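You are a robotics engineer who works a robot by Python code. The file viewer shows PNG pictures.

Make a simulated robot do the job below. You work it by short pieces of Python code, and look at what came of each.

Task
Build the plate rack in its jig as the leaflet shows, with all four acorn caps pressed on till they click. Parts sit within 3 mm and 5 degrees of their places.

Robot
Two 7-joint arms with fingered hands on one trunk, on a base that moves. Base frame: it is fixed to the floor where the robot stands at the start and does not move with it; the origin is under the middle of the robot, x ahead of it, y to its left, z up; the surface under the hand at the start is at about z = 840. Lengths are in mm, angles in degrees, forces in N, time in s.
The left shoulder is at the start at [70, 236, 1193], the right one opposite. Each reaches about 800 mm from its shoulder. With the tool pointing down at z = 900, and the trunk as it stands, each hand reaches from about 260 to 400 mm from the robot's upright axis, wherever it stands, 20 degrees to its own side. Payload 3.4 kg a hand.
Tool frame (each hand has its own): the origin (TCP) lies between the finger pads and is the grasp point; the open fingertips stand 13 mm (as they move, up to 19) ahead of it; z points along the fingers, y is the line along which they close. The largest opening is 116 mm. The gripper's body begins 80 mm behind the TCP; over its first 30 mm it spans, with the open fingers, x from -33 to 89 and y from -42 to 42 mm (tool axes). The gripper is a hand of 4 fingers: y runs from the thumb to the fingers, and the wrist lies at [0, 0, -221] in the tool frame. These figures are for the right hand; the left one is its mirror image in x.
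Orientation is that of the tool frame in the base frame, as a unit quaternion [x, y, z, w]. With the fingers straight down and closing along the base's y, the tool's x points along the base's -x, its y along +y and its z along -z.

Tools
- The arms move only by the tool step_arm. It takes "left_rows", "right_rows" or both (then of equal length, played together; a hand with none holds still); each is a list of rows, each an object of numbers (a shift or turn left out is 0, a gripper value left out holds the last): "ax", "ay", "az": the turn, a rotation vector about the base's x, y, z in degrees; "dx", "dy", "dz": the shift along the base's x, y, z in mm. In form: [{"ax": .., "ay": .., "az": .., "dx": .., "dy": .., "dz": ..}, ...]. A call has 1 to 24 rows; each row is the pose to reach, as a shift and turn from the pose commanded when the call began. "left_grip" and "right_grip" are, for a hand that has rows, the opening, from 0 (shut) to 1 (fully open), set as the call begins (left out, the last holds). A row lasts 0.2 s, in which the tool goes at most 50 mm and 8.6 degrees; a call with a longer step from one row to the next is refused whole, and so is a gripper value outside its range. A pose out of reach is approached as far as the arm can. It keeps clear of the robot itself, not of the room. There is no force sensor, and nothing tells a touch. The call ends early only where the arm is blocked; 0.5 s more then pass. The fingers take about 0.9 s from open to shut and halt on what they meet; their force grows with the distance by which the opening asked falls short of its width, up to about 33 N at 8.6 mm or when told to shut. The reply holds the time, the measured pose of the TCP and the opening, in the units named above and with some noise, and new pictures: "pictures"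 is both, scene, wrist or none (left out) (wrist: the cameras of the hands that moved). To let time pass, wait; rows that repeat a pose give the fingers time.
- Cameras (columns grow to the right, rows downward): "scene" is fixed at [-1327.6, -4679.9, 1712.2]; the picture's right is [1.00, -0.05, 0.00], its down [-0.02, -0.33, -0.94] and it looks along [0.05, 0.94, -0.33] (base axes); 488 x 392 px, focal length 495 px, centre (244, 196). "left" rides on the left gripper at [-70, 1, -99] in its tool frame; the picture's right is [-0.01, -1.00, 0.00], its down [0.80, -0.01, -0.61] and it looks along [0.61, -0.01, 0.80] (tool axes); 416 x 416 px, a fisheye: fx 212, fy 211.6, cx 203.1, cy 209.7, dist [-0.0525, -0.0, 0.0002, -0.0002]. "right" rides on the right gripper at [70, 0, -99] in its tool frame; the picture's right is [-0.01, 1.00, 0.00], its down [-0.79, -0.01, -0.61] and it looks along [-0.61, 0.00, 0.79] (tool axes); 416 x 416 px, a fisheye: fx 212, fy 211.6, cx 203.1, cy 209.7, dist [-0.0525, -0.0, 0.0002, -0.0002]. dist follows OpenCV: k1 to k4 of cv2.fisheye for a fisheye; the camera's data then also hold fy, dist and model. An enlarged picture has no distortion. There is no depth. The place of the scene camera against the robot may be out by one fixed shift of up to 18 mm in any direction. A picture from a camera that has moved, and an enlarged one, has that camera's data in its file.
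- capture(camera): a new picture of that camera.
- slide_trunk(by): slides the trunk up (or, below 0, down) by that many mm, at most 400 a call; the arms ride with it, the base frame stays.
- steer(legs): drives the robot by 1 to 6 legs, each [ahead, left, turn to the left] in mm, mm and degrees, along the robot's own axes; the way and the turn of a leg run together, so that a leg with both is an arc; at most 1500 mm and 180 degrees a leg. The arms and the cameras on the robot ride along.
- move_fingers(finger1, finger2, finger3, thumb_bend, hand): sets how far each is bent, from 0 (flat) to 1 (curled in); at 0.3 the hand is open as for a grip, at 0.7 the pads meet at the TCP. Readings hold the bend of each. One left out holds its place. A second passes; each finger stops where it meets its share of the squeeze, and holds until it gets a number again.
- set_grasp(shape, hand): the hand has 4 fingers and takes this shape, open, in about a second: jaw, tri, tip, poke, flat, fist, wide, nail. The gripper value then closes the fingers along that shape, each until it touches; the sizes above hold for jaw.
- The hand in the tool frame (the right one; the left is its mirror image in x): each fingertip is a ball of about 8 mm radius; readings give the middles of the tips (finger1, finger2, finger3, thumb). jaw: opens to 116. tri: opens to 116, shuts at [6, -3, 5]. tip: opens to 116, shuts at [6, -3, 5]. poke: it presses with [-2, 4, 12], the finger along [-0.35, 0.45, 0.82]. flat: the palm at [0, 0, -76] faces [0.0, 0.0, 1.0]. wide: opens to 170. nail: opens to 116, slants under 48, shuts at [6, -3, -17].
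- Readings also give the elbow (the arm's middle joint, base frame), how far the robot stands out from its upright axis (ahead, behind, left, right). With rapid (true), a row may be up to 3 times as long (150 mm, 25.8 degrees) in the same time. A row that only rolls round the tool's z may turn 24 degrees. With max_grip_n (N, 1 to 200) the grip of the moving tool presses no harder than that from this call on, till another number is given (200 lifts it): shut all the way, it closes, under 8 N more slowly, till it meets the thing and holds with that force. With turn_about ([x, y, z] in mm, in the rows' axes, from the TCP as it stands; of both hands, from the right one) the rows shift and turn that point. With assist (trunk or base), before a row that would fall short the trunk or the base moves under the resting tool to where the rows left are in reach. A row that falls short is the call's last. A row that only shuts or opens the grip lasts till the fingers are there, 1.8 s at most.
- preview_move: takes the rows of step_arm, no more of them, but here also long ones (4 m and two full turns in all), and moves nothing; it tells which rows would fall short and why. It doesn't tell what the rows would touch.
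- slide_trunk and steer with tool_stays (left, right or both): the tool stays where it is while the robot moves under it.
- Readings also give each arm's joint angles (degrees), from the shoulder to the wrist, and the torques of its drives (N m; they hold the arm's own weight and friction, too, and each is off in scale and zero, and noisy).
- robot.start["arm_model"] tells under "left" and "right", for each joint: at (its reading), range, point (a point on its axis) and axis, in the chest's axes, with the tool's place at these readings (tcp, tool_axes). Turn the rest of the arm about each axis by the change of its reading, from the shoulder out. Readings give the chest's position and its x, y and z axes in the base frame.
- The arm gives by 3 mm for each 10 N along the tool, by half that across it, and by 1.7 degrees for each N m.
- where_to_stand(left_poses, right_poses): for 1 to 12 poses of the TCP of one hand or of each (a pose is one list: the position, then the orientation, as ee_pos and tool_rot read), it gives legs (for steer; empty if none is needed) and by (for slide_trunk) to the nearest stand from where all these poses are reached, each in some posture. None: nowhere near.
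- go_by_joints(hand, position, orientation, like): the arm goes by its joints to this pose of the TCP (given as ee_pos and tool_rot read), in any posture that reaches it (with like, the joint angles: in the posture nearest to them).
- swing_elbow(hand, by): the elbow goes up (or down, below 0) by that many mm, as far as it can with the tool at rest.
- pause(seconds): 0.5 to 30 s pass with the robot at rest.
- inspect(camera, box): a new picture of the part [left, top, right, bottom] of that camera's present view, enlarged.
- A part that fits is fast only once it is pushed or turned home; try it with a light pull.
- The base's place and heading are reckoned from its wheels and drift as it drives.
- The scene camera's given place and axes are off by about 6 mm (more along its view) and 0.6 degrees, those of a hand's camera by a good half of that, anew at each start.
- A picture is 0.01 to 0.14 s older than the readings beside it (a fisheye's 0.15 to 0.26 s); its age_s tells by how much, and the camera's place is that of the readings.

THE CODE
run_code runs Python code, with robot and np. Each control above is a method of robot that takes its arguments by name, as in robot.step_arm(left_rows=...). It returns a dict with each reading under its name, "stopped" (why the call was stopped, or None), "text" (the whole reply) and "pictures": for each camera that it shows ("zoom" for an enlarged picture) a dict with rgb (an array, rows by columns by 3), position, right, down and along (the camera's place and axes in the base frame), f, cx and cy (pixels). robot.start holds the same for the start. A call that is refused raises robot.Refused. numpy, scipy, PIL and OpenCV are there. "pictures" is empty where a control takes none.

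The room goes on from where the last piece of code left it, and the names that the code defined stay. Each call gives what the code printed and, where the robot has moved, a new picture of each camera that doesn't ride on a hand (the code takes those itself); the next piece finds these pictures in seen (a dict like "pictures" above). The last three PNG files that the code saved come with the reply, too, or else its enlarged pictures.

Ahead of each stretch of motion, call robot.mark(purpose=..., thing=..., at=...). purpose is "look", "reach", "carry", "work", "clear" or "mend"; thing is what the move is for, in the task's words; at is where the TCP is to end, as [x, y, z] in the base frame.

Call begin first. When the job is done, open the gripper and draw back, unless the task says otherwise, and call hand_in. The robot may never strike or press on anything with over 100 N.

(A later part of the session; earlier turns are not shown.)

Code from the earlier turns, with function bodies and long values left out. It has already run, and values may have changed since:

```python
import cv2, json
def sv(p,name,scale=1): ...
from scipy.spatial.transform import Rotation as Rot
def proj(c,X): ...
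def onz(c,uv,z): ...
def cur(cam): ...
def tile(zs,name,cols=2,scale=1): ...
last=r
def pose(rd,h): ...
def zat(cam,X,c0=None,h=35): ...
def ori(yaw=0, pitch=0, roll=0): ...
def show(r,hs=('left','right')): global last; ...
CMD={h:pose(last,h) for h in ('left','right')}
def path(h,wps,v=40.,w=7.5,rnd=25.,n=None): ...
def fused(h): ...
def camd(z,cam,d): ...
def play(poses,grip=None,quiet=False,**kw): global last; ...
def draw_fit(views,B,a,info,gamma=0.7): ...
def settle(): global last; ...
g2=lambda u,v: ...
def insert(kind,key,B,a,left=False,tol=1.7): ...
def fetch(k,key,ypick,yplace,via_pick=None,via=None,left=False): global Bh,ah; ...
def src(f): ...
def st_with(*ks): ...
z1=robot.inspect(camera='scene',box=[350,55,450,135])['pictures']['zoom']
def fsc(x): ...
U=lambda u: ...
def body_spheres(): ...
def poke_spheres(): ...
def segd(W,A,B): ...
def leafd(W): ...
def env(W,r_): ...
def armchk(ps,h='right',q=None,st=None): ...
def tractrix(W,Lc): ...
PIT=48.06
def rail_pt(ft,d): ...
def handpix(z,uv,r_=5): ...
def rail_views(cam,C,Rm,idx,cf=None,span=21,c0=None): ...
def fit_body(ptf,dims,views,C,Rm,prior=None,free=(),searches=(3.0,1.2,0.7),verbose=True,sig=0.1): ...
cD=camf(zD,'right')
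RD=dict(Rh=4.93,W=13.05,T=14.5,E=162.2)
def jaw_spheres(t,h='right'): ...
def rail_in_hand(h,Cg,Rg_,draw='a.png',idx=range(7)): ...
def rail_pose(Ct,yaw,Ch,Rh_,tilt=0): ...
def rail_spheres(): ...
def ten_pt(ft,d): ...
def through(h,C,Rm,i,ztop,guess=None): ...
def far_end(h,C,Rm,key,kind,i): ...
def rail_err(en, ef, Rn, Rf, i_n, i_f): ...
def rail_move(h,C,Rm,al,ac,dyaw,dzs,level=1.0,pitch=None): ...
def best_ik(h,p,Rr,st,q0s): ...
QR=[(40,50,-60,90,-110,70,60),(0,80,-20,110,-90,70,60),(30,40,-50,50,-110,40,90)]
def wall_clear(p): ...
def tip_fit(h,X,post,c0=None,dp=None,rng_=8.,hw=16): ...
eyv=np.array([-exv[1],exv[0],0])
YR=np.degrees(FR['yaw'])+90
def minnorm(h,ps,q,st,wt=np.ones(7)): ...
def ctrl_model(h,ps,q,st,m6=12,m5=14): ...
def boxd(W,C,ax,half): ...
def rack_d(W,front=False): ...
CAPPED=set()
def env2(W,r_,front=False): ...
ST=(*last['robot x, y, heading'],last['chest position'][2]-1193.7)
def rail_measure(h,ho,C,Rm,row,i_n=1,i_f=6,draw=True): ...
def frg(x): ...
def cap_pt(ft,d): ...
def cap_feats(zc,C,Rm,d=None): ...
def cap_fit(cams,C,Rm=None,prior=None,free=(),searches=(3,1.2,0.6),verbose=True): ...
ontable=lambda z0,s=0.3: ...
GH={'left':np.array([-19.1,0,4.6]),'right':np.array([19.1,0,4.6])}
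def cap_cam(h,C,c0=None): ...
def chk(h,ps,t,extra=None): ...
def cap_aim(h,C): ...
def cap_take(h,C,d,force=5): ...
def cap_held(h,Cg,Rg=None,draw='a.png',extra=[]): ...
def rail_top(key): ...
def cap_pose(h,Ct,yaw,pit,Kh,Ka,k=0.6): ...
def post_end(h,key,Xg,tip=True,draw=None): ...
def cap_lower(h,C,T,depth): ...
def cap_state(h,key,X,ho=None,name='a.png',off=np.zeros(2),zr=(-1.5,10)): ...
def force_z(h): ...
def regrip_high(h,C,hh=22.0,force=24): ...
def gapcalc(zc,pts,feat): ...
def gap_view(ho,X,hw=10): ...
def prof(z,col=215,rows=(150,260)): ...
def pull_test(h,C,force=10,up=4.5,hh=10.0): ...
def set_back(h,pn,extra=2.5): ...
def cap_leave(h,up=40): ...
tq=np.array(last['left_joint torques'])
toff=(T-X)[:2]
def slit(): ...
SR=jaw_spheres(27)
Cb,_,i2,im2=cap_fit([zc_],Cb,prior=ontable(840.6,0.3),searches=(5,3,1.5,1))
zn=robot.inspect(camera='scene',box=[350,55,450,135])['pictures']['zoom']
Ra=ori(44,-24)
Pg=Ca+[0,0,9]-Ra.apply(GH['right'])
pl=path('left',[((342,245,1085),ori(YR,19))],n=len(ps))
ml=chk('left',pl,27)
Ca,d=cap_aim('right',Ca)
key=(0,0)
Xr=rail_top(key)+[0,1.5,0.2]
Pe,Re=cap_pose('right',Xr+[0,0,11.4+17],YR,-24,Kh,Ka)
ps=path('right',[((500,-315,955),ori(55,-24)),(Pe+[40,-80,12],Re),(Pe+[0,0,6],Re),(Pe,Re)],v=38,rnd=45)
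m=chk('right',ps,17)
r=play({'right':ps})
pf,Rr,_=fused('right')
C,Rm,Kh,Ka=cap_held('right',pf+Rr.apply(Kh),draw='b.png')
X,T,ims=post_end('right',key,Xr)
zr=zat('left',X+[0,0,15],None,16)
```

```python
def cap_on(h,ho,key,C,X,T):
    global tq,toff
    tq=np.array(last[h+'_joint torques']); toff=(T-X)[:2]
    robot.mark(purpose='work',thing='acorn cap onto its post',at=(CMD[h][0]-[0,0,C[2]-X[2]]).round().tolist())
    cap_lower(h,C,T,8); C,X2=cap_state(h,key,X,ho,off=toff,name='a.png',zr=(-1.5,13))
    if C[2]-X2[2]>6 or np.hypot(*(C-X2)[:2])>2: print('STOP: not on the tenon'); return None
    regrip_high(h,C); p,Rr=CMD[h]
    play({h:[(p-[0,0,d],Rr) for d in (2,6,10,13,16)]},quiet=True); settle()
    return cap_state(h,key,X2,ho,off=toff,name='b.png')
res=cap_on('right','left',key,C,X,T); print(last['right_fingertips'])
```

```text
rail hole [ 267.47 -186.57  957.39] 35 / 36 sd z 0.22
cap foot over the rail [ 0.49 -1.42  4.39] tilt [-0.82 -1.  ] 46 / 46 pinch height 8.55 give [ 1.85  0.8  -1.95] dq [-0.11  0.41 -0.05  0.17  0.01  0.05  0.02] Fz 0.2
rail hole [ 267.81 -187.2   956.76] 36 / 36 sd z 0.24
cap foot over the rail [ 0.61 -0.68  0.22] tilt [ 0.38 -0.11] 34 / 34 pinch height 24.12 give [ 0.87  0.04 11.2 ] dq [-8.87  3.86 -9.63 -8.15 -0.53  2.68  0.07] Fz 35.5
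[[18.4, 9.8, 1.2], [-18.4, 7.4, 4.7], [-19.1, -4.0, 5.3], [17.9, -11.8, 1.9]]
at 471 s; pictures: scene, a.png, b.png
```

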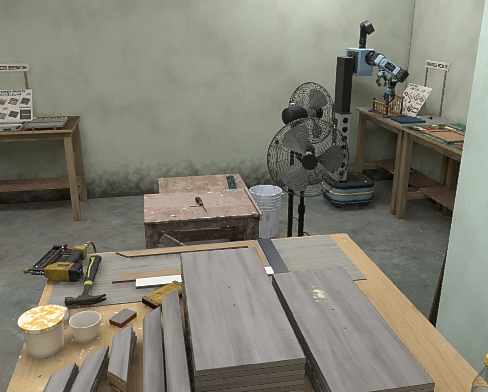

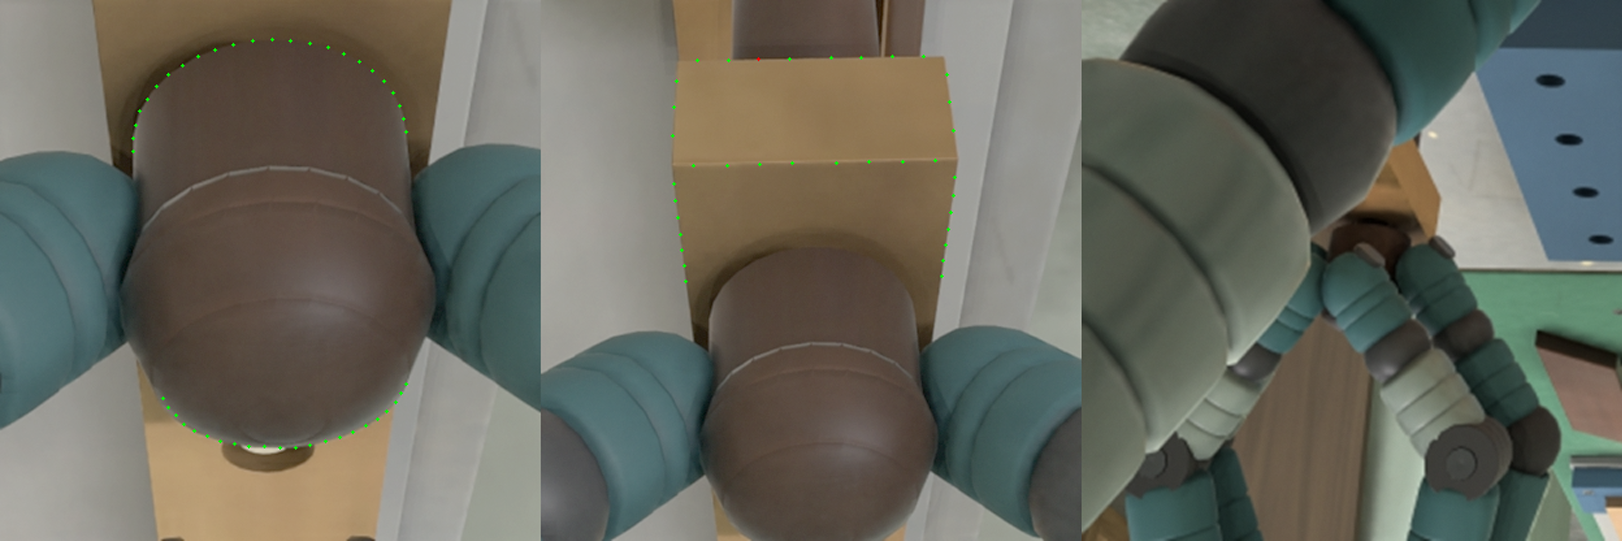

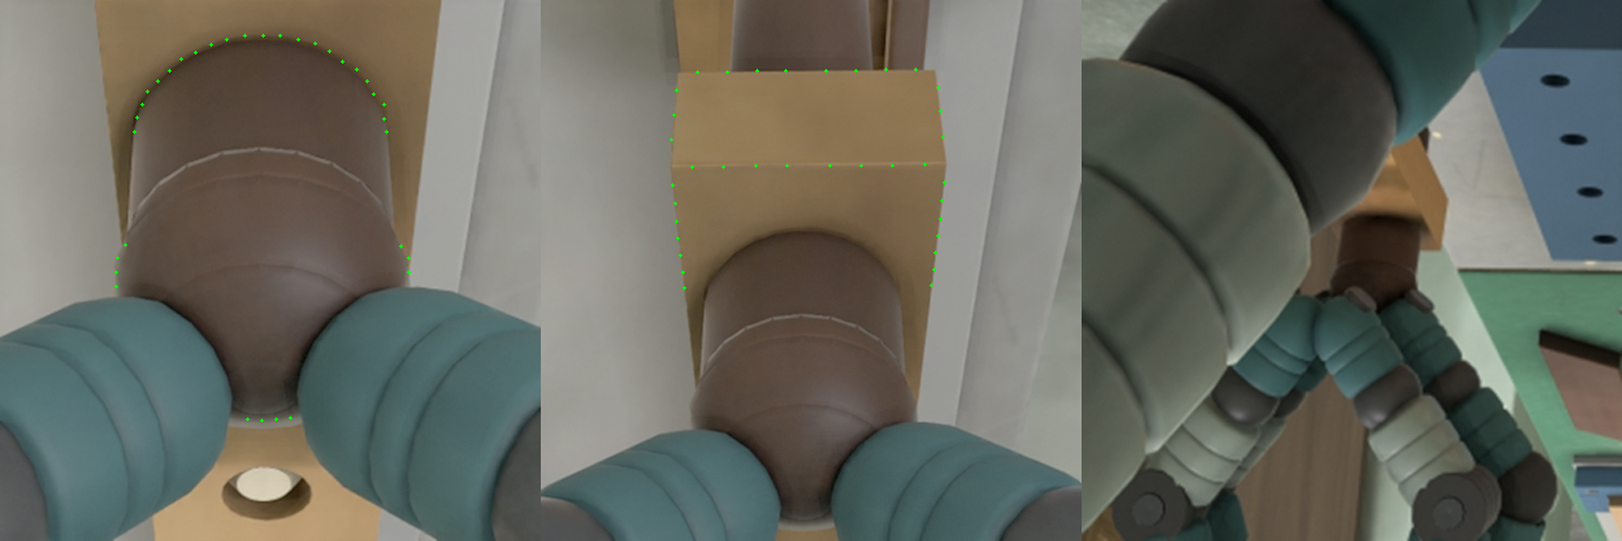

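```python
def cap_verify(h,ho,key,C,X2,hh=11.5):
    robot.mark(purpose='work',thing='light pull on the acorn cap',at=(pose(last,h)[0]-[0,0,8]).round().tolist())
    pn=pull_test(h,C,up=3.5,hh=hh)
    C3,X3=cap_state(h,key,X2+[0,0,1.5],ho,off=toff,name='a.png'); print('rail rose',X3-X2)
    if X3[2]-X2[2]>1.6 and C3[2]-X3[2]<2.8:
        set_back(h,pn,3.0); cap_leave(h); CAPPED.add(key); settle()
        C4,X4=cap_state(h,key,X2,ho,off=toff,name='b.png'); print('rail height against before',X4-X2); return True
    print('CHECK: unclear'); return pn
C,X2=res; ok=cap_verify('right','left',key,C,X2)
```

```text
rail hole [ 268.59 -187.31  960.92] 28 / 36 sd z 0.22
cap foot over the rail [ 0.7  -1.2   1.83] tilt [ 0.27 -1.93] 45 / 45 pinch height 7.68 give [ 1.17  0.34 -1.18] dq [-0.13  0.24 -0.06  0.23  0.01  0.01  0.  ] Fz 0.1
rail rose [ 0.78 -0.1   4.16]
rail hole [ 267.25 -186.88  957.72] 36 / 36 sd z 0.28
cap foot over the rail [ 0.61 -0.9   1.83] tilt [-0.63  1.21] 57 / 57 pinch height 44.74 give [ 1.97 -1.36 -0.58] dq [-0.2   0.26 -0.04 -0.1   0.04  0.01 -0.01] Fz 0.6
rail height against before [-0.56  0.33  0.96]
at 480 s; pictures: scene, a.png, b.png
```

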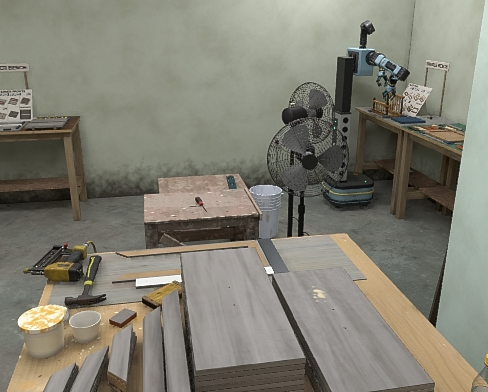

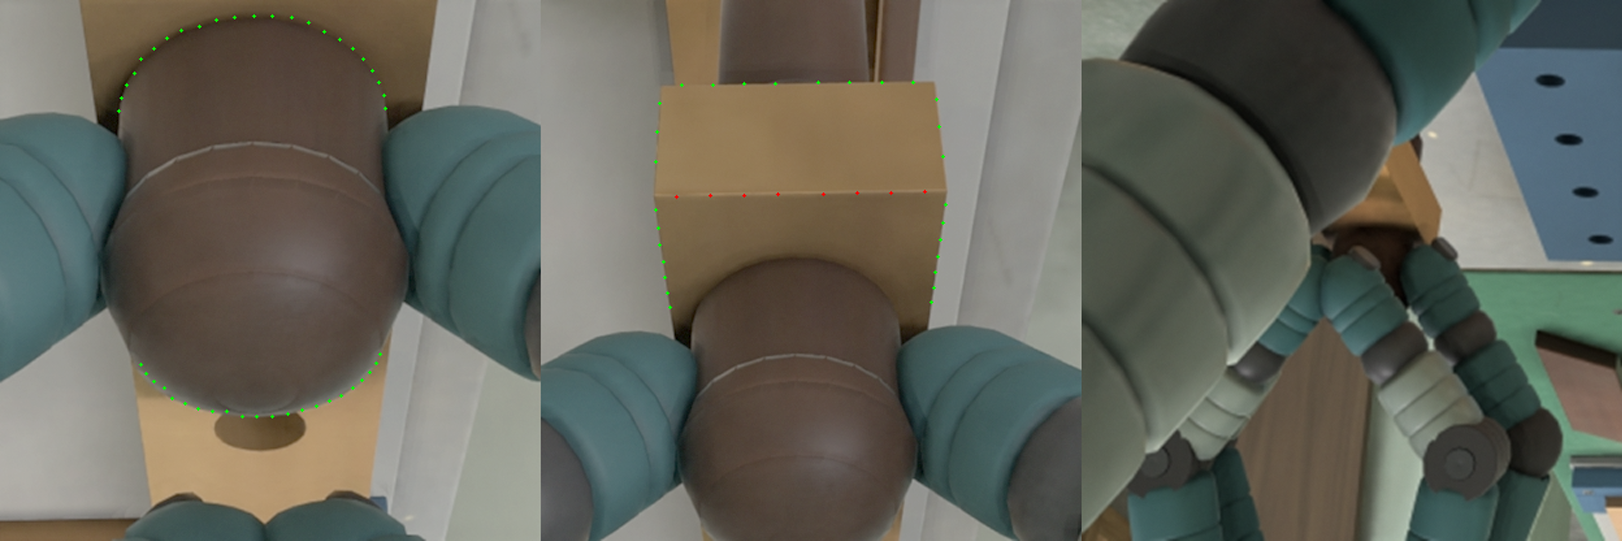

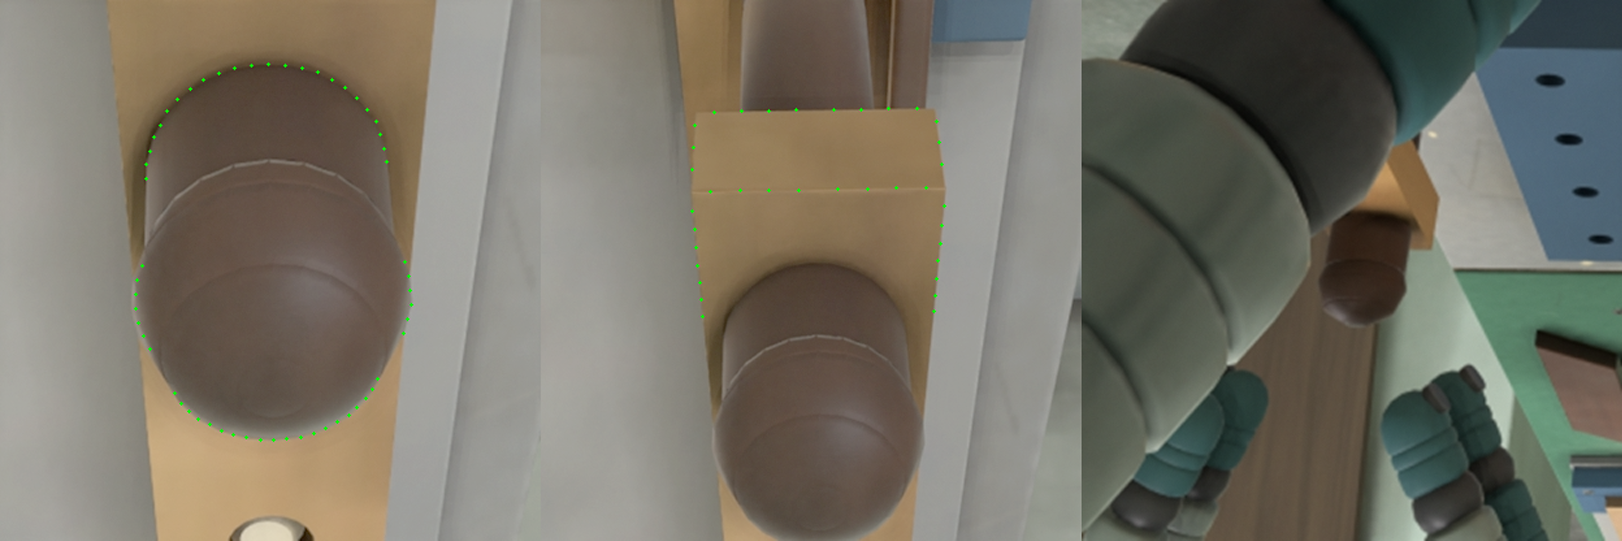

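```python
Cb=Cb+[-1.8,0,0]
for y,pt in [(30,-25),(40,-25),(30,-30),(40,-30),(50,-28)]:
    Rr=ori(y,pt); P=Cb+[0,0,9]-Rr.apply(GH['right']); W=P+Rr.apply(SR[:,:3]); o=[]
    for dz in (130,100,70,40):
        b=best_ik('right',P,Rr,ST[:3]+(dz,),QR); o.append('%d: %.0f/%.0f(j%d)'%(dz,b[1],b[2],b[3]))
    print(y,pt,o,'leaf',round((leafd(W)-SR[:,3]).min()))
Rr=ori(YR,-27)
for dz in (100,70,40):
    b=best_ik('right',rail_top((1,0))+[0,0,50]-Rr.apply(GH['right']),Rr,ST[:3]+(dz,),QR); print(dz,np.round(b[4]),b[1:4])
pL,RL=CMD['left']; S_=jaw_spheres(28,'left'); print([env2(pL-[0,0,dz]+RL.apply(S_[:,:3]),S_[:,3],True) for dz in (60,120,150)], last['chest position'])
```

```text
30 -25 ['130: 16/25(j4)', '100: 0/23(j4)', '70: 0/36(j4)', '40: 0/44(j4)'] leaf 32
40 -25 ['130: 32/0(j4)', '100: 2/10(j4)', '70: 0/30(j4)', '40: 0/39(j4)'] leaf 41
30 -30 ['130: 0/21(j4)', '100: 0/37(j4)', '70: 0/45(j4)', '40: 0/52(j4)'] leaf 37
40 -30 ['130: 8/15(j4)', '100: 0/29(j4)', '70: 0/40(j4)', '40: 0/47(j4)'] leaf 48
50 -28 ['130: 19/37(j4)', '100: 7/16(j4)', '70: 0/27(j4)', '40: 0/37(j4)'] leaf 52
100 [ 84.  47. -84. 109. -80.  69.  61.] (np.float64(2.397355080699545e-13), np.float64(35.435072727586686), 4)
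70 [ 90.  47. -85. 108. -76.  71.  61.] (np.float64(2.6633568360759943e-13), np.float64(35.70869599112709), 4)
40 [ 95.  47. -86. 107. -71.  72.  61.] (np.float64(3.358299057105865e-13), np.float64(36.60112816147431), 4)
[{'wall': 112.4, 'leaf': 155.8, 'rack': 84.6, 'tray': 136.5}, {'wall': 112.4, 'leaf': 126.8, 'rack': 84.6, 'tray': 82.9}, {'wall': 112.4, 'leaf': 112.5, 'rack': 84.6, 'tray': 60.2}] [-47.4, -164.3, 1383.9]
at 480 s; pictures: none, as the robot has not moved
```

```python
Rb=ori(38,-27); Pg=Cb+[0,0,9]-Rb.apply(GH['right']); Pi=np.array([575,-320,1025.])
ps=path('right',[((330,-275,1015),ori(85,-25)),(Pi,Rb)],v=40,rnd=50); m=chk('right',ps,28)
W=Pi-[0,0,115]+Rb.apply(SR[:,:3]); print(env2(W,SR[:,3],True))
assert min(m.values())>12 and min(env2(W,SR[:,3],True).values())>20
robot.mark(purpose='reach',thing='acorn cap',at=Pg.round().tolist())
play({'right':ps},quiet=True)
r=robot.slide_trunk(by=-115); show(r); print(r['chest position'])
for h in ('left','right'): CMD[h]=pose(last,h)
ST=(*last['robot x, y, heading'],last['chest position'][2]-1193.7)
ps=path('right',[(Pg+[-30,-18,36],Rb),(Pg+[0,0,27],Rb)],v=32,rnd=25); m=chk('right',ps,28); assert min(m.values())>12
play({'right':ps}); settle(); Cb,d=cap_aim('right',Cb)
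```

```text
12 rows (np.float64(36.2), np.float64(6.8)) {'wall': 625.3, 'leaf': 80.5, 'rack': 21.4, 'tray': 423.1} elbow None | every row is in reach
{'wall': 773.9, 'leaf': 62.1, 'rack': 126.0, 'tray': 510.9}
t 484.8 stopped None
left [343.3 245.1 971.5] ypr [98.27 18.98  0.31] w 40.0 q [30.0, 65.0, -30.0, 96.0, -93.0, 89.0, 17.0] elbow [27.1, 335.0, 1173.6]
right [ 576.9 -320.   909.4] ypr [ 38.11 -26.89   0.26] w 39.3 q [61.0, 52.0, -78.0, 84.0, -108.0, 50.0, 94.0] elbow [256.6, -555.6, 1183.2]
[-48.2, -164.2, 1269.7]
5 rows (np.float64(28.7), np.float64(0.2)) {'wall': 737.7, 'leaf': 34.2, 'rack': 126.9, 'tray': 472.6} elbow None | every row is in reach
t 486.3 stopped None
right [ 660.3 -268.8  889.5] ypr [ 37.87 -26.81  -0.27] w 39.3 q [65.0, 26.0, -75.0, 45.0, -102.0, 50.0, 77.0] elbow [302.8, -444.0, 1168.5]
  meas-cmd [-0.74  2.9   0.32] [-0.31 -0.   -0.26] tips [[19.1, 26.9, 4.1], [-19.4, 26.6, 3.6], [-19.2, -26.9, 3.4], [17.7, -28.0, 3.8]]
cap [ 648.9  -281.71  839.91] tilt [-0.04  0.07] 56 / 56 base pts 23 {} sd [0.11 0.09 0.15] [0.11 0.11]
to go [ -0.1   -1.32 -26.6 ]
at 487 s; pictures: scene, a.png
```

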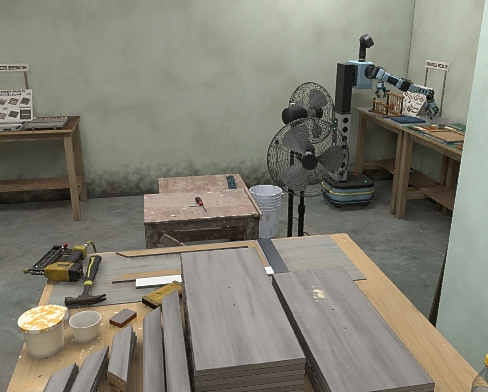

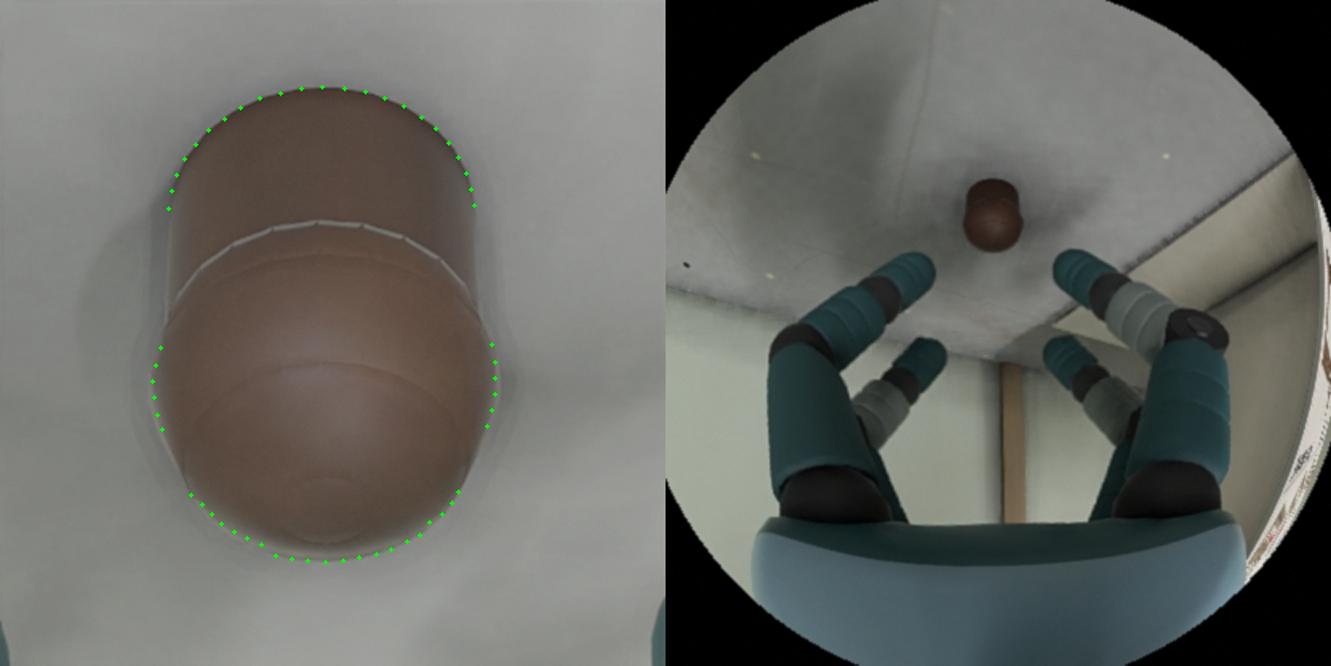

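```python
C,Rm,Kh,Ka=cap_take('right',Cb,d)
key=(1,0); Xr=rail_top(key)+[0,1.0,0.2]
Pe,Re=cap_pose('right',Xr+[0,0,11.4+17],YR,-27,Kh,Ka)
ps=path('right',[((585,-305,975),ori(52,-27)),(Pe+[40,-75,12],Re),(Pe+[0,0,6],Re),(Pe,Re)],v=38,rnd=45); m=chk('right',ps,17)
assert min(m.values())>12
robot.mark(purpose='carry',thing='acorn cap',at=(Pe-[0,0,28]).round().tolist())
r=play({'right':ps}); settle()
pf,Rr,_=fused('right'); C,Rm,Kh,Ka=cap_held('right',pf+Rr.apply(Kh),draw='b.png')
X,T,ims=post_end('right',key,Xr); tile(ims,'c.png',cols=2,scale=1.3); print('cap foot from the tip',C-T)
```

```text
cap [ 648.25 -281.3   841.13] tilt [-0.01 -0.01] 55 / 55 base pts 23 {} sd [0.1  0.08 0.09] [0.11 0.11]
to go [-0.43 -0.39 -0.14]
away -0.5736440615958991 side -0.041285716555396174
t 491.9 stopped None
right [ 660.8 -272.8  892.4] ypr [ 37.88 -26.92  -0.32] w 13.0 q [65.0, 27.0, -75.0, 46.0, -103.0, 50.0, 77.0] elbow [306.6, -445.4, 1167.6]
  meas-cmd [-0.13  0.21 -0.19] [-0.27 -0.11 -0.27] tips [[19.3, 19.6, 4.2], [-19.1, 10.1, 3.2], [-18.5, -10.0, 3.7], [18.5, -14.3, 4.5]]
cap [ 647.8  -281.02  869.73] tilt [ 0.06 -1.26] 47 / 47 base pts 23 {} sd [0.12 0.11 0.1 ] [0.64 0.75]
held: pinch height 9.46 away -0.02 side 1.43; tilt away -0.7 side -1.3
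14 rows (np.float64(35.7), np.float64(7.1)) {'wall': 610.9, 'leaf': 32.5, 'rack': 21.3, 'tray': 402.9} elbow None | every row is in reach
t 495.7 stopped None
right [ 405.2 -150.9 1086. ] ypr [ 98.27 -26.5   -0.78] w 12.5 q [76.0, 45.0, -71.0, 109.0, -85.0, 77.0, 63.0] elbow [289.0, -521.9, 1227.3]
  meas-cmd [-0.83  0.86  2.87] [-0.02  0.09 -0.27] tips [[19.3, 19.6, 4.2], [-19.1, 8.3, 2.7], [-19.3, -8.7, 3.0], [18.5, -14.3, 4.5]]
cap [ 405.35 -166.2  1063.52] tilt [-0.27 -0.54] 48 / 48 base pts 24 {} sd [0.06 0.15 0.1 ] [0.92 0.33]
held: pinch height 8.65 away 0.23 side 1.73; tilt away -0.5 side -0.4
rail hole [ 408.61 -171.69 1041.23] 26 / 34 sd z 0.26
post tip [ 408.06 -174.53 1052.62] from the hole [-0.56 -2.84] 32 / 41
cap foot from the tip [-2.7   8.33 10.91]
at 496 s; pictures: scene, a.png, b.png, c.png
```

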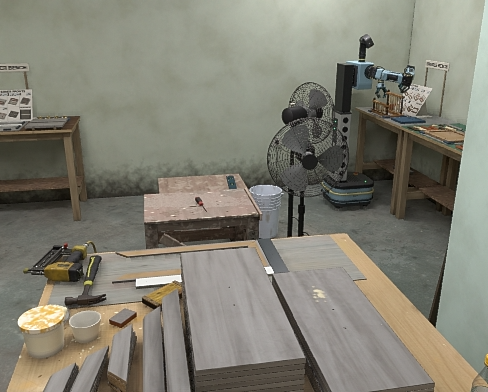

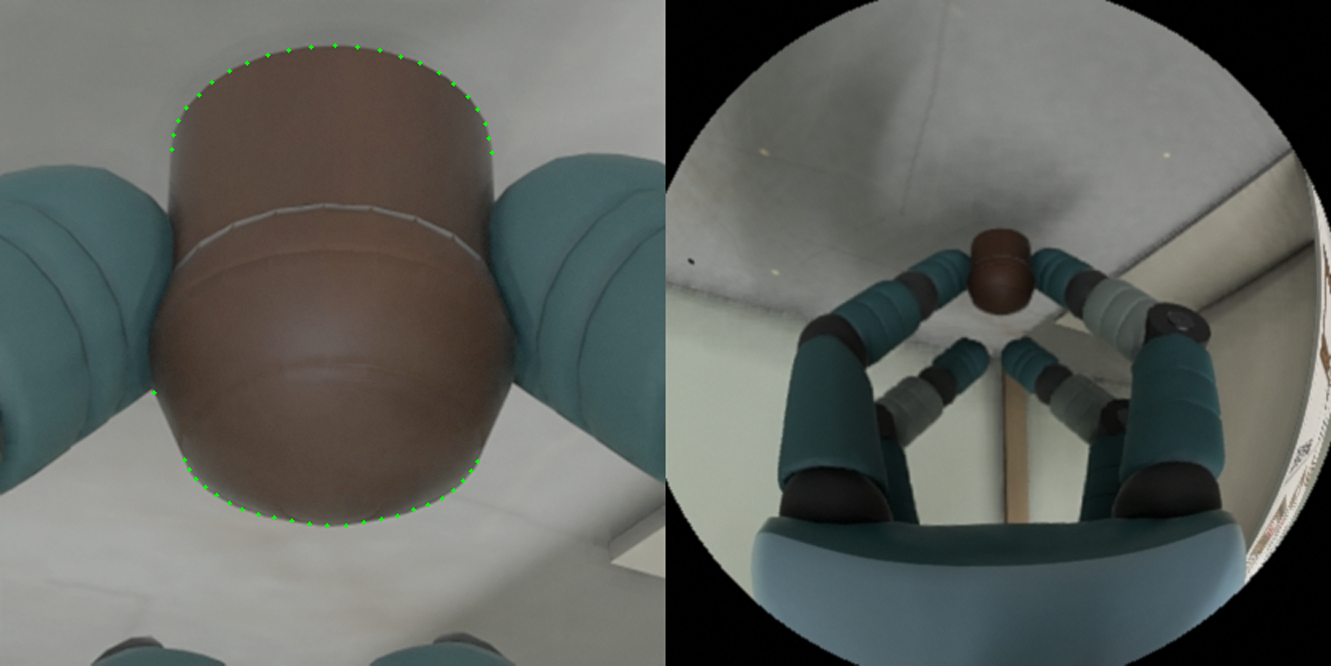

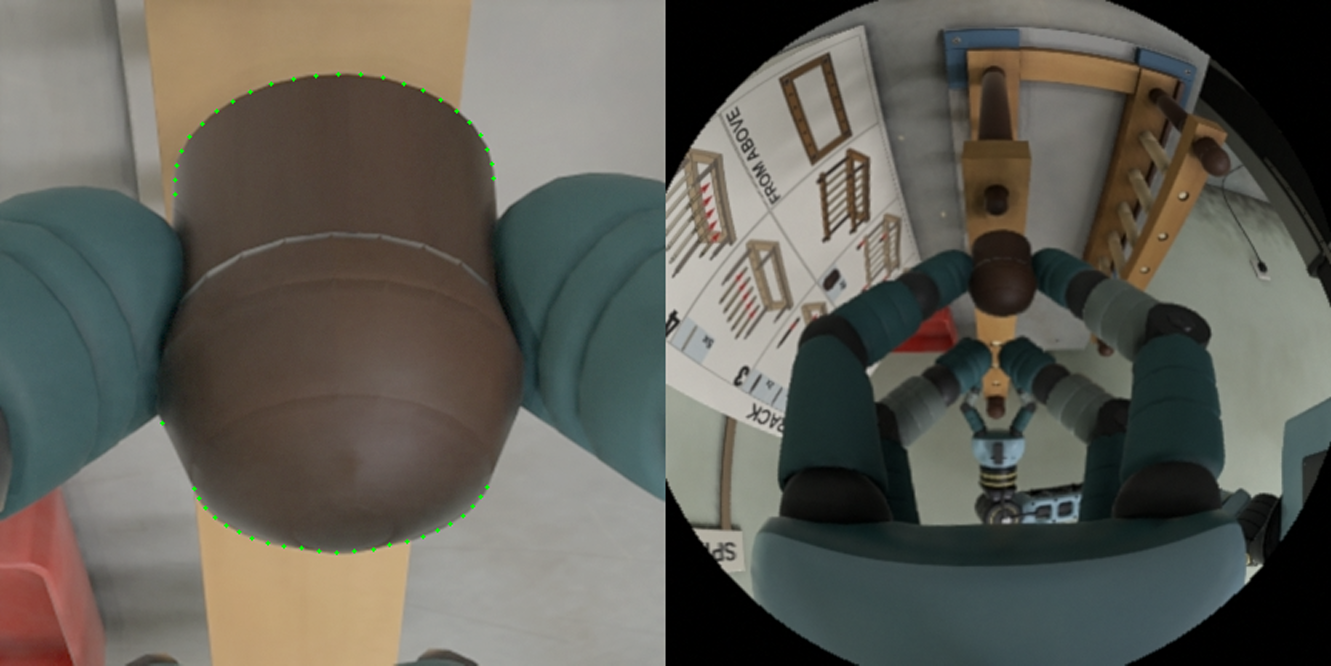

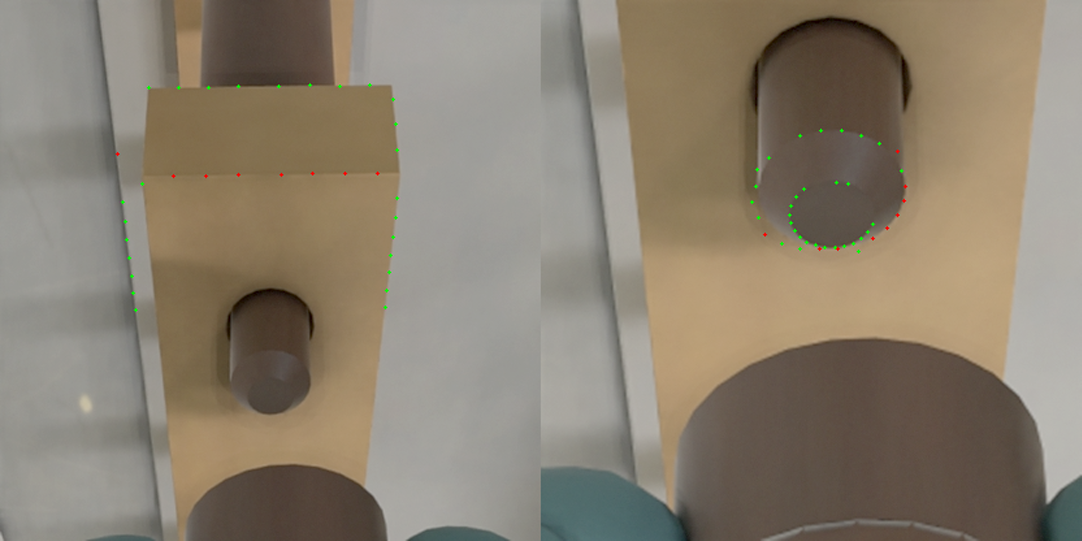

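```python
def post_end(h,key,Xg,tip=True,draw=None):
    Rm=Rot.from_euler('z',YR,degrees=True); s0=(key[1]-3)*PIT; sg=1 if key[1]==6 else -1; Cg=Xg-Rm.apply([s0,0,0]); c0=cur(h); dp=fused(h)[2]
    z=zat(h,Xg+sg*4*eyv,c0,max(16,26*212/np.linalg.norm(Xg-c0['position']))); zc=camd(z,h,dp)
    F=[('l',s0+sg*s,q,0) for s in (16,14,12,10,8,6,4) for q in (1,-1)]+[('e',sg,y,b) for y in (-11,-8,-5,-2,2,5,8,11) for b in (0,1)]+[('v',sg,q,zz) for q in (1,-1) for zz in (4,8,12)]
    lg=np.log(cv2.GaussianBlur(z['rgb'],(0,0),1.8).astype(np.float32)+25); lg=np.dstack([lg.mean(2)*0.5,(lg[...,0]-lg[...,2])*1.5]); gx=cv2.Sobel(lg,cv2.CV_32F,1,0,ksize=3); gy=cv2.Sobel(lg,cv2.CV_32F,0,1,ksize=3)
    Pl=Rm.apply([rail_pt(f,RD)[0] for f in F]); Tl=Rm.apply([rail_pt(f,RD)[1] for f in F]); best=None
    for dz in np.arange(-4,5.1,1.0):
        for dx in np.arange(-4,4.1,0.35):
            for dy in np.arange(-4.5,4.6,0.45):
                Cq=Cg+[dx,dy,dz]; uv=proj(zc,Cq+Pl); t2=proj(zc,Cq+Pl+0.1*Tl)-uv; t2/=np.linalg.norm(t2,axis=1,keepdims=True); ii=np.clip(np.round(uv).astype(int),0,z['rgb'].shape[0]-1)
                sc=np.sqrt(np.linalg.norm(gx[ii[:,1],ii[:,0]]*t2[:,1:2]-gy[ii[:,1],ii[:,0]]*t2[:,0:1],axis=1)).sum()
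                if best is None or sc>best[0]: best=(sc,Cq)
    V=[(z,zc,F)]; C,Rn,info=fit_body(rail_pt,RD,V,best[1],Rm,searches=(0.9,0.6),prior=lambda C_,R_:np.r_[np.degrees((Rm.inv()*R_).as_rotvec())/[0.2,0.05,0.3],(C_[2]-Cg[2])/2],verbose=False)
    X=C+Rn.apply([s0,0,0]); ims=draw_fit(V,None,None,info,gamma=0.6); print('rail hole',X,info['inl'],'/',info['n'],'sd z %.2f'%info['sd'][2])
    if not tip: return X,None,ims
    T,i2,im=tip_fit(h,X+[0,0,11.3],True,c0,dp,rng_=2.0); print('post tip',T,'from the hole',(T-X)[:2],i2['inl'],'/',i2['n'])
    return X,T,ims+[im]
X,T,ims=post_end('right',key,Xr); tile(ims,'c.png',cols=2,scale=1.3); print('cap foot from the tip',C-T)
```

```text
rail hole [ 406.79 -166.8  1032.68] 36 / 36 sd z 0.26
post tip [ 406.8  -166.75 1043.99] from the hole [0.   0.06] 45 / 45
cap foot from the tip [-1.44  0.54 19.53]
at 496 s; pictures: c.png
```

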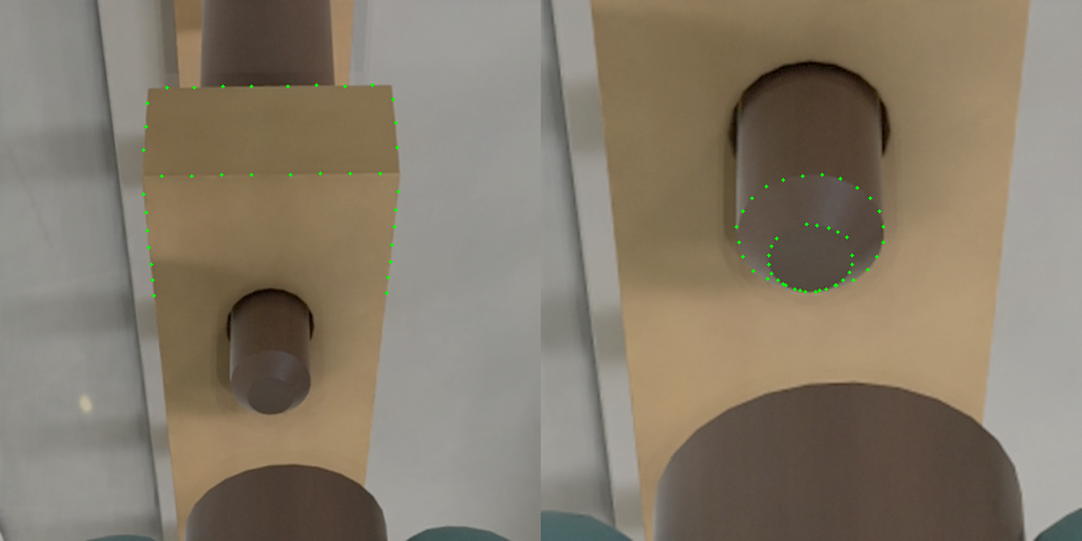

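```python
h='right'; tq=np.array(last[h+'_joint torques']); toff=(T-X)[:2]
robot.mark(purpose='work',thing='acorn cap onto its post',at=(CMD[h][0]-[0,0,C[2]-X[2]]).round().tolist())
cap_lower(h,C,T,8); C,X2=cap_state(h,key,X,None,off=toff,name='a.png',zr=(-1.5,13)); so=pose(last,h)[0][2]-CMD[h][0][2]
if C[2]-X2[2]<6 and np.hypot(*(C-X2)[:2])<2:
    regrip_high(h,C,hh=21.0-max(so,0)); p,Rr=CMD[h]
    play({h:[(p-[0,0,d],Rr) for d in (2,6,10,13,16)]},quiet=True); settle()
    C,X2=cap_state(h,key,X2,None,off=toff,name='b.png'); print(last['right_fingertips'])
else: print('STOP: not on the tenon')
```

```text
rail hole [ 407.42 -166.68 1033.27] 30 / 36 sd z 0.21
cap foot over the rail [ 0.33 -0.35  3.18] tilt [ 0.02 -0.31] 49 / 49 pinch height 7.73 give [-0.37  0.2   1.4 ] dq [-0.87  0.32 -0.8   0.43 -0.06  0.21  0.02] Fz 2.1
rail hole [ 407.67 -167.07 1032.79] 31 / 36 sd z 0.23
cap foot over the rail [ 0.19 -0.91  1.05] tilt [ 0.06 -0.95] 36 / 36 pinch height 19.32 give [-0.1   1.19 13.14] dq [-11.75   0.63 -11.89  -1.54  -1.17   2.39  -0.03] Fz 30.5
[[18.9, 13.9, 3.4], [-19.7, 4.9, 2.5], [-19.7, -5.3, 3.1], [17.8, -14.1, 3.4]]
at 503 s; pictures: scene, a.png, b.png
```

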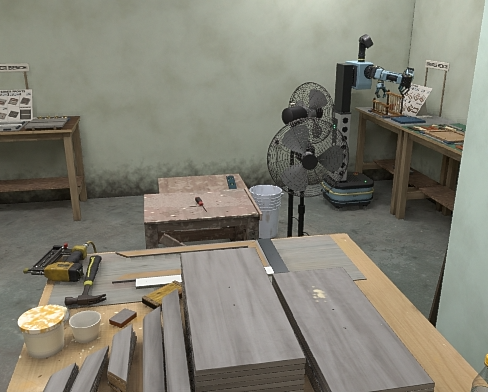

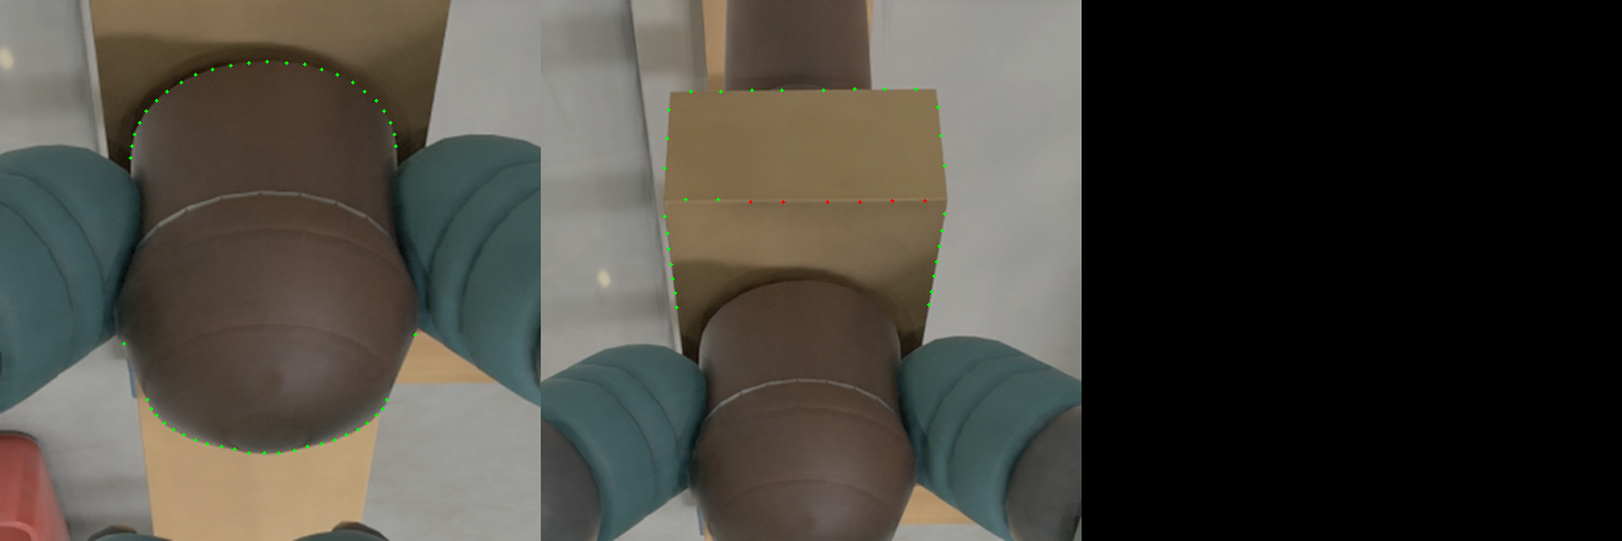

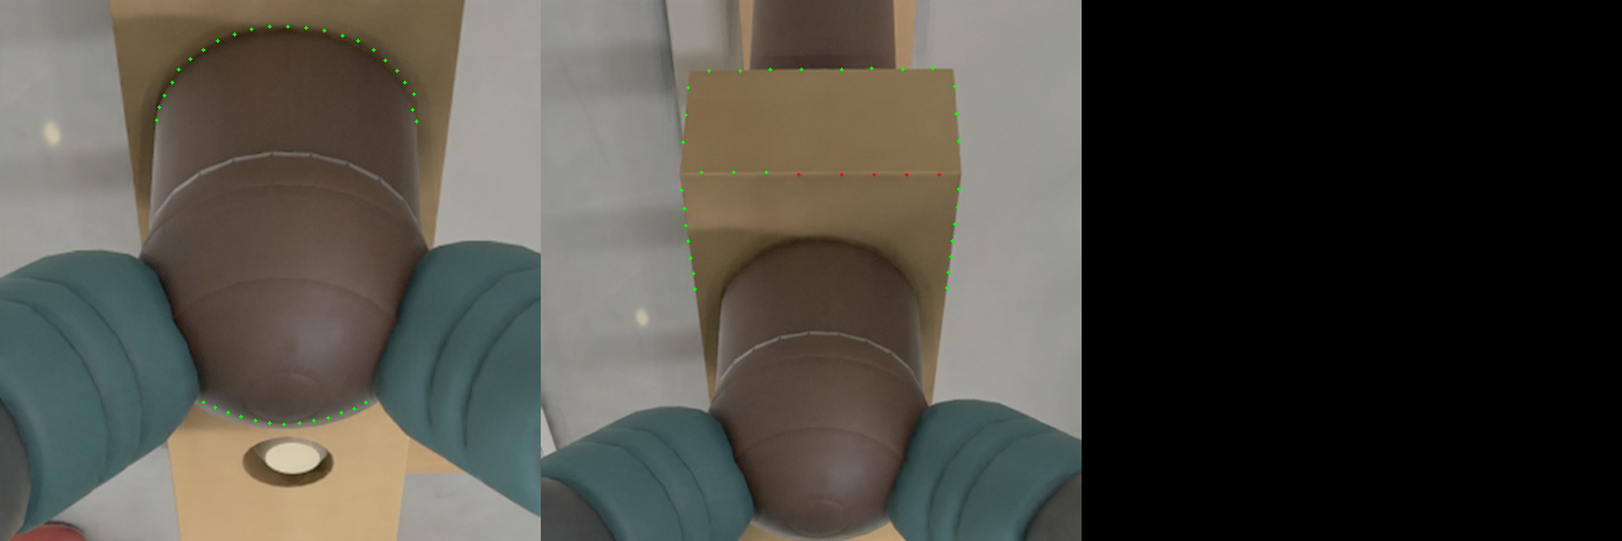

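```python
ok=cap_verify('right',None,key,C,X2,hh=9.5)
```

```text
rail hole [ 407.3  -167.4  1036.59] 34 / 36 sd z 0.21
cap foot over the rail [ 0.15 -1.42  2.01] tilt [ 0.39 -2.29] 46 / 46 pinch height 7.93 give [-1.2   0.79 -0.58] dq [ 0.14 -0.31  0.1   0.23  0.01 -0.06  0.  ] Fz -0.4
rail rose [-0.37 -0.33  3.79]
rail hole [ 406.82 -166.67 1031.88] 36 / 36 sd z 0.28
cap foot over the rail [ 0.1  -0.71  1.12] tilt [-0.83  1.07] 56 / 56 pinch height 47.23 give [-0.8   0.69 -1.18] dq [ 0.06 -0.69 -0.11 -0.11  0.   -0.01  0.  ] Fz -0.0
rail height against before [-0.84  0.4  -0.91]
at 512 s; pictures: scene, a.png, b.png
```

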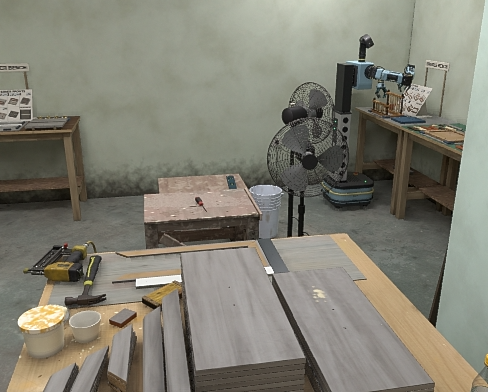

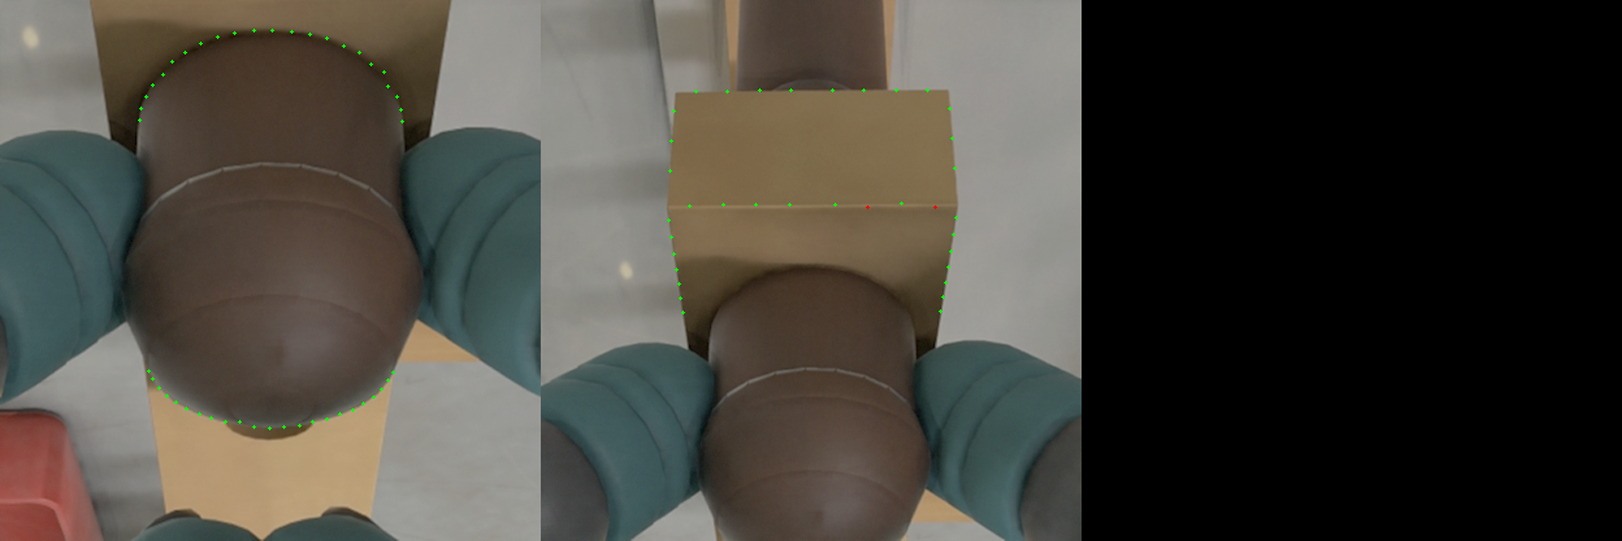

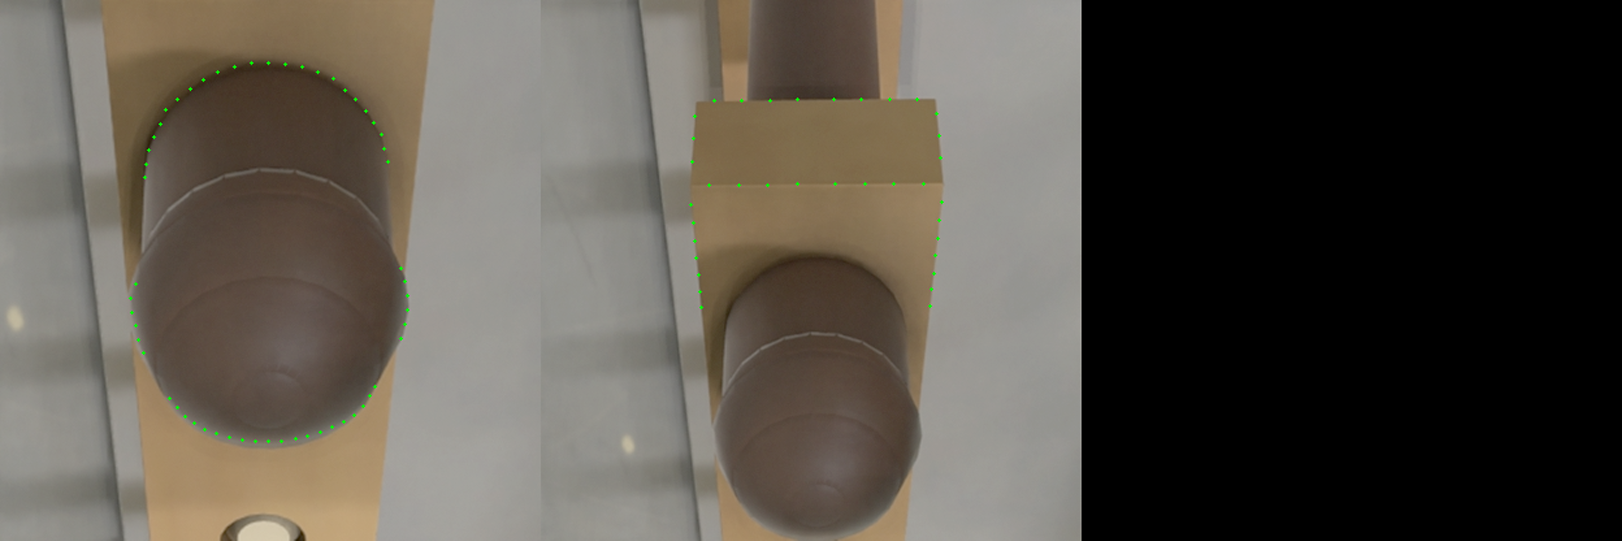

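```python
ps=path('right',[((385,-230,1105),ori(YR,-24)),((365,-320,1075),ori(YR,-20))],v=32,rnd=40); m=chk('right',ps,66)
robot.mark(purpose='clear',thing='plate rack',at=[365,-320,1075])
play({'right':ps},{'right':1.0}); settle()
cr=cur('right'); cl=cur('left')
zr=zat('right',np.array([320,-60,950.]),cr,75); zl=zat('left',np.array([300,0,930.]),cl,85)
tile([zr,zl],'a.png',scale=2.2)
zs=robot.inspect(camera='scene',box=[366,86,412,122])['pictures']['zoom']; sv(zs,'b.png',2.6)
tile([cl,cr],'c.png',scale=1.8)
```

```text
8 rows (np.float64(28.2), np.float64(1.2)) {'wall': 623.3, 'leaf': 140.7, 'rack': 51.6, 'tray': 416.5} elbow None | every row is in reach
t 513.9 stopped None
right [ 364.1 -319.6 1075.4] ypr [ 98.1  -20.25  -0.13] w 115.6 q [70.0, 78.0, -66.0, 126.0, -77.0, 81.0, 48.0] elbow [179.7, -630.3, 1250.1]
  meas-cmd [-0.9  0.4  0.4] [ 0.27 -0.08 -0.13] tips [[19.1, 66.2, 5.1], [-18.7, 66.2, 4.9], [-19.2, -65.2, 4.9], [18.4, -65.7, 5.3]]
at 514 s; pictures: scene, a.png, b.png, c.png
```

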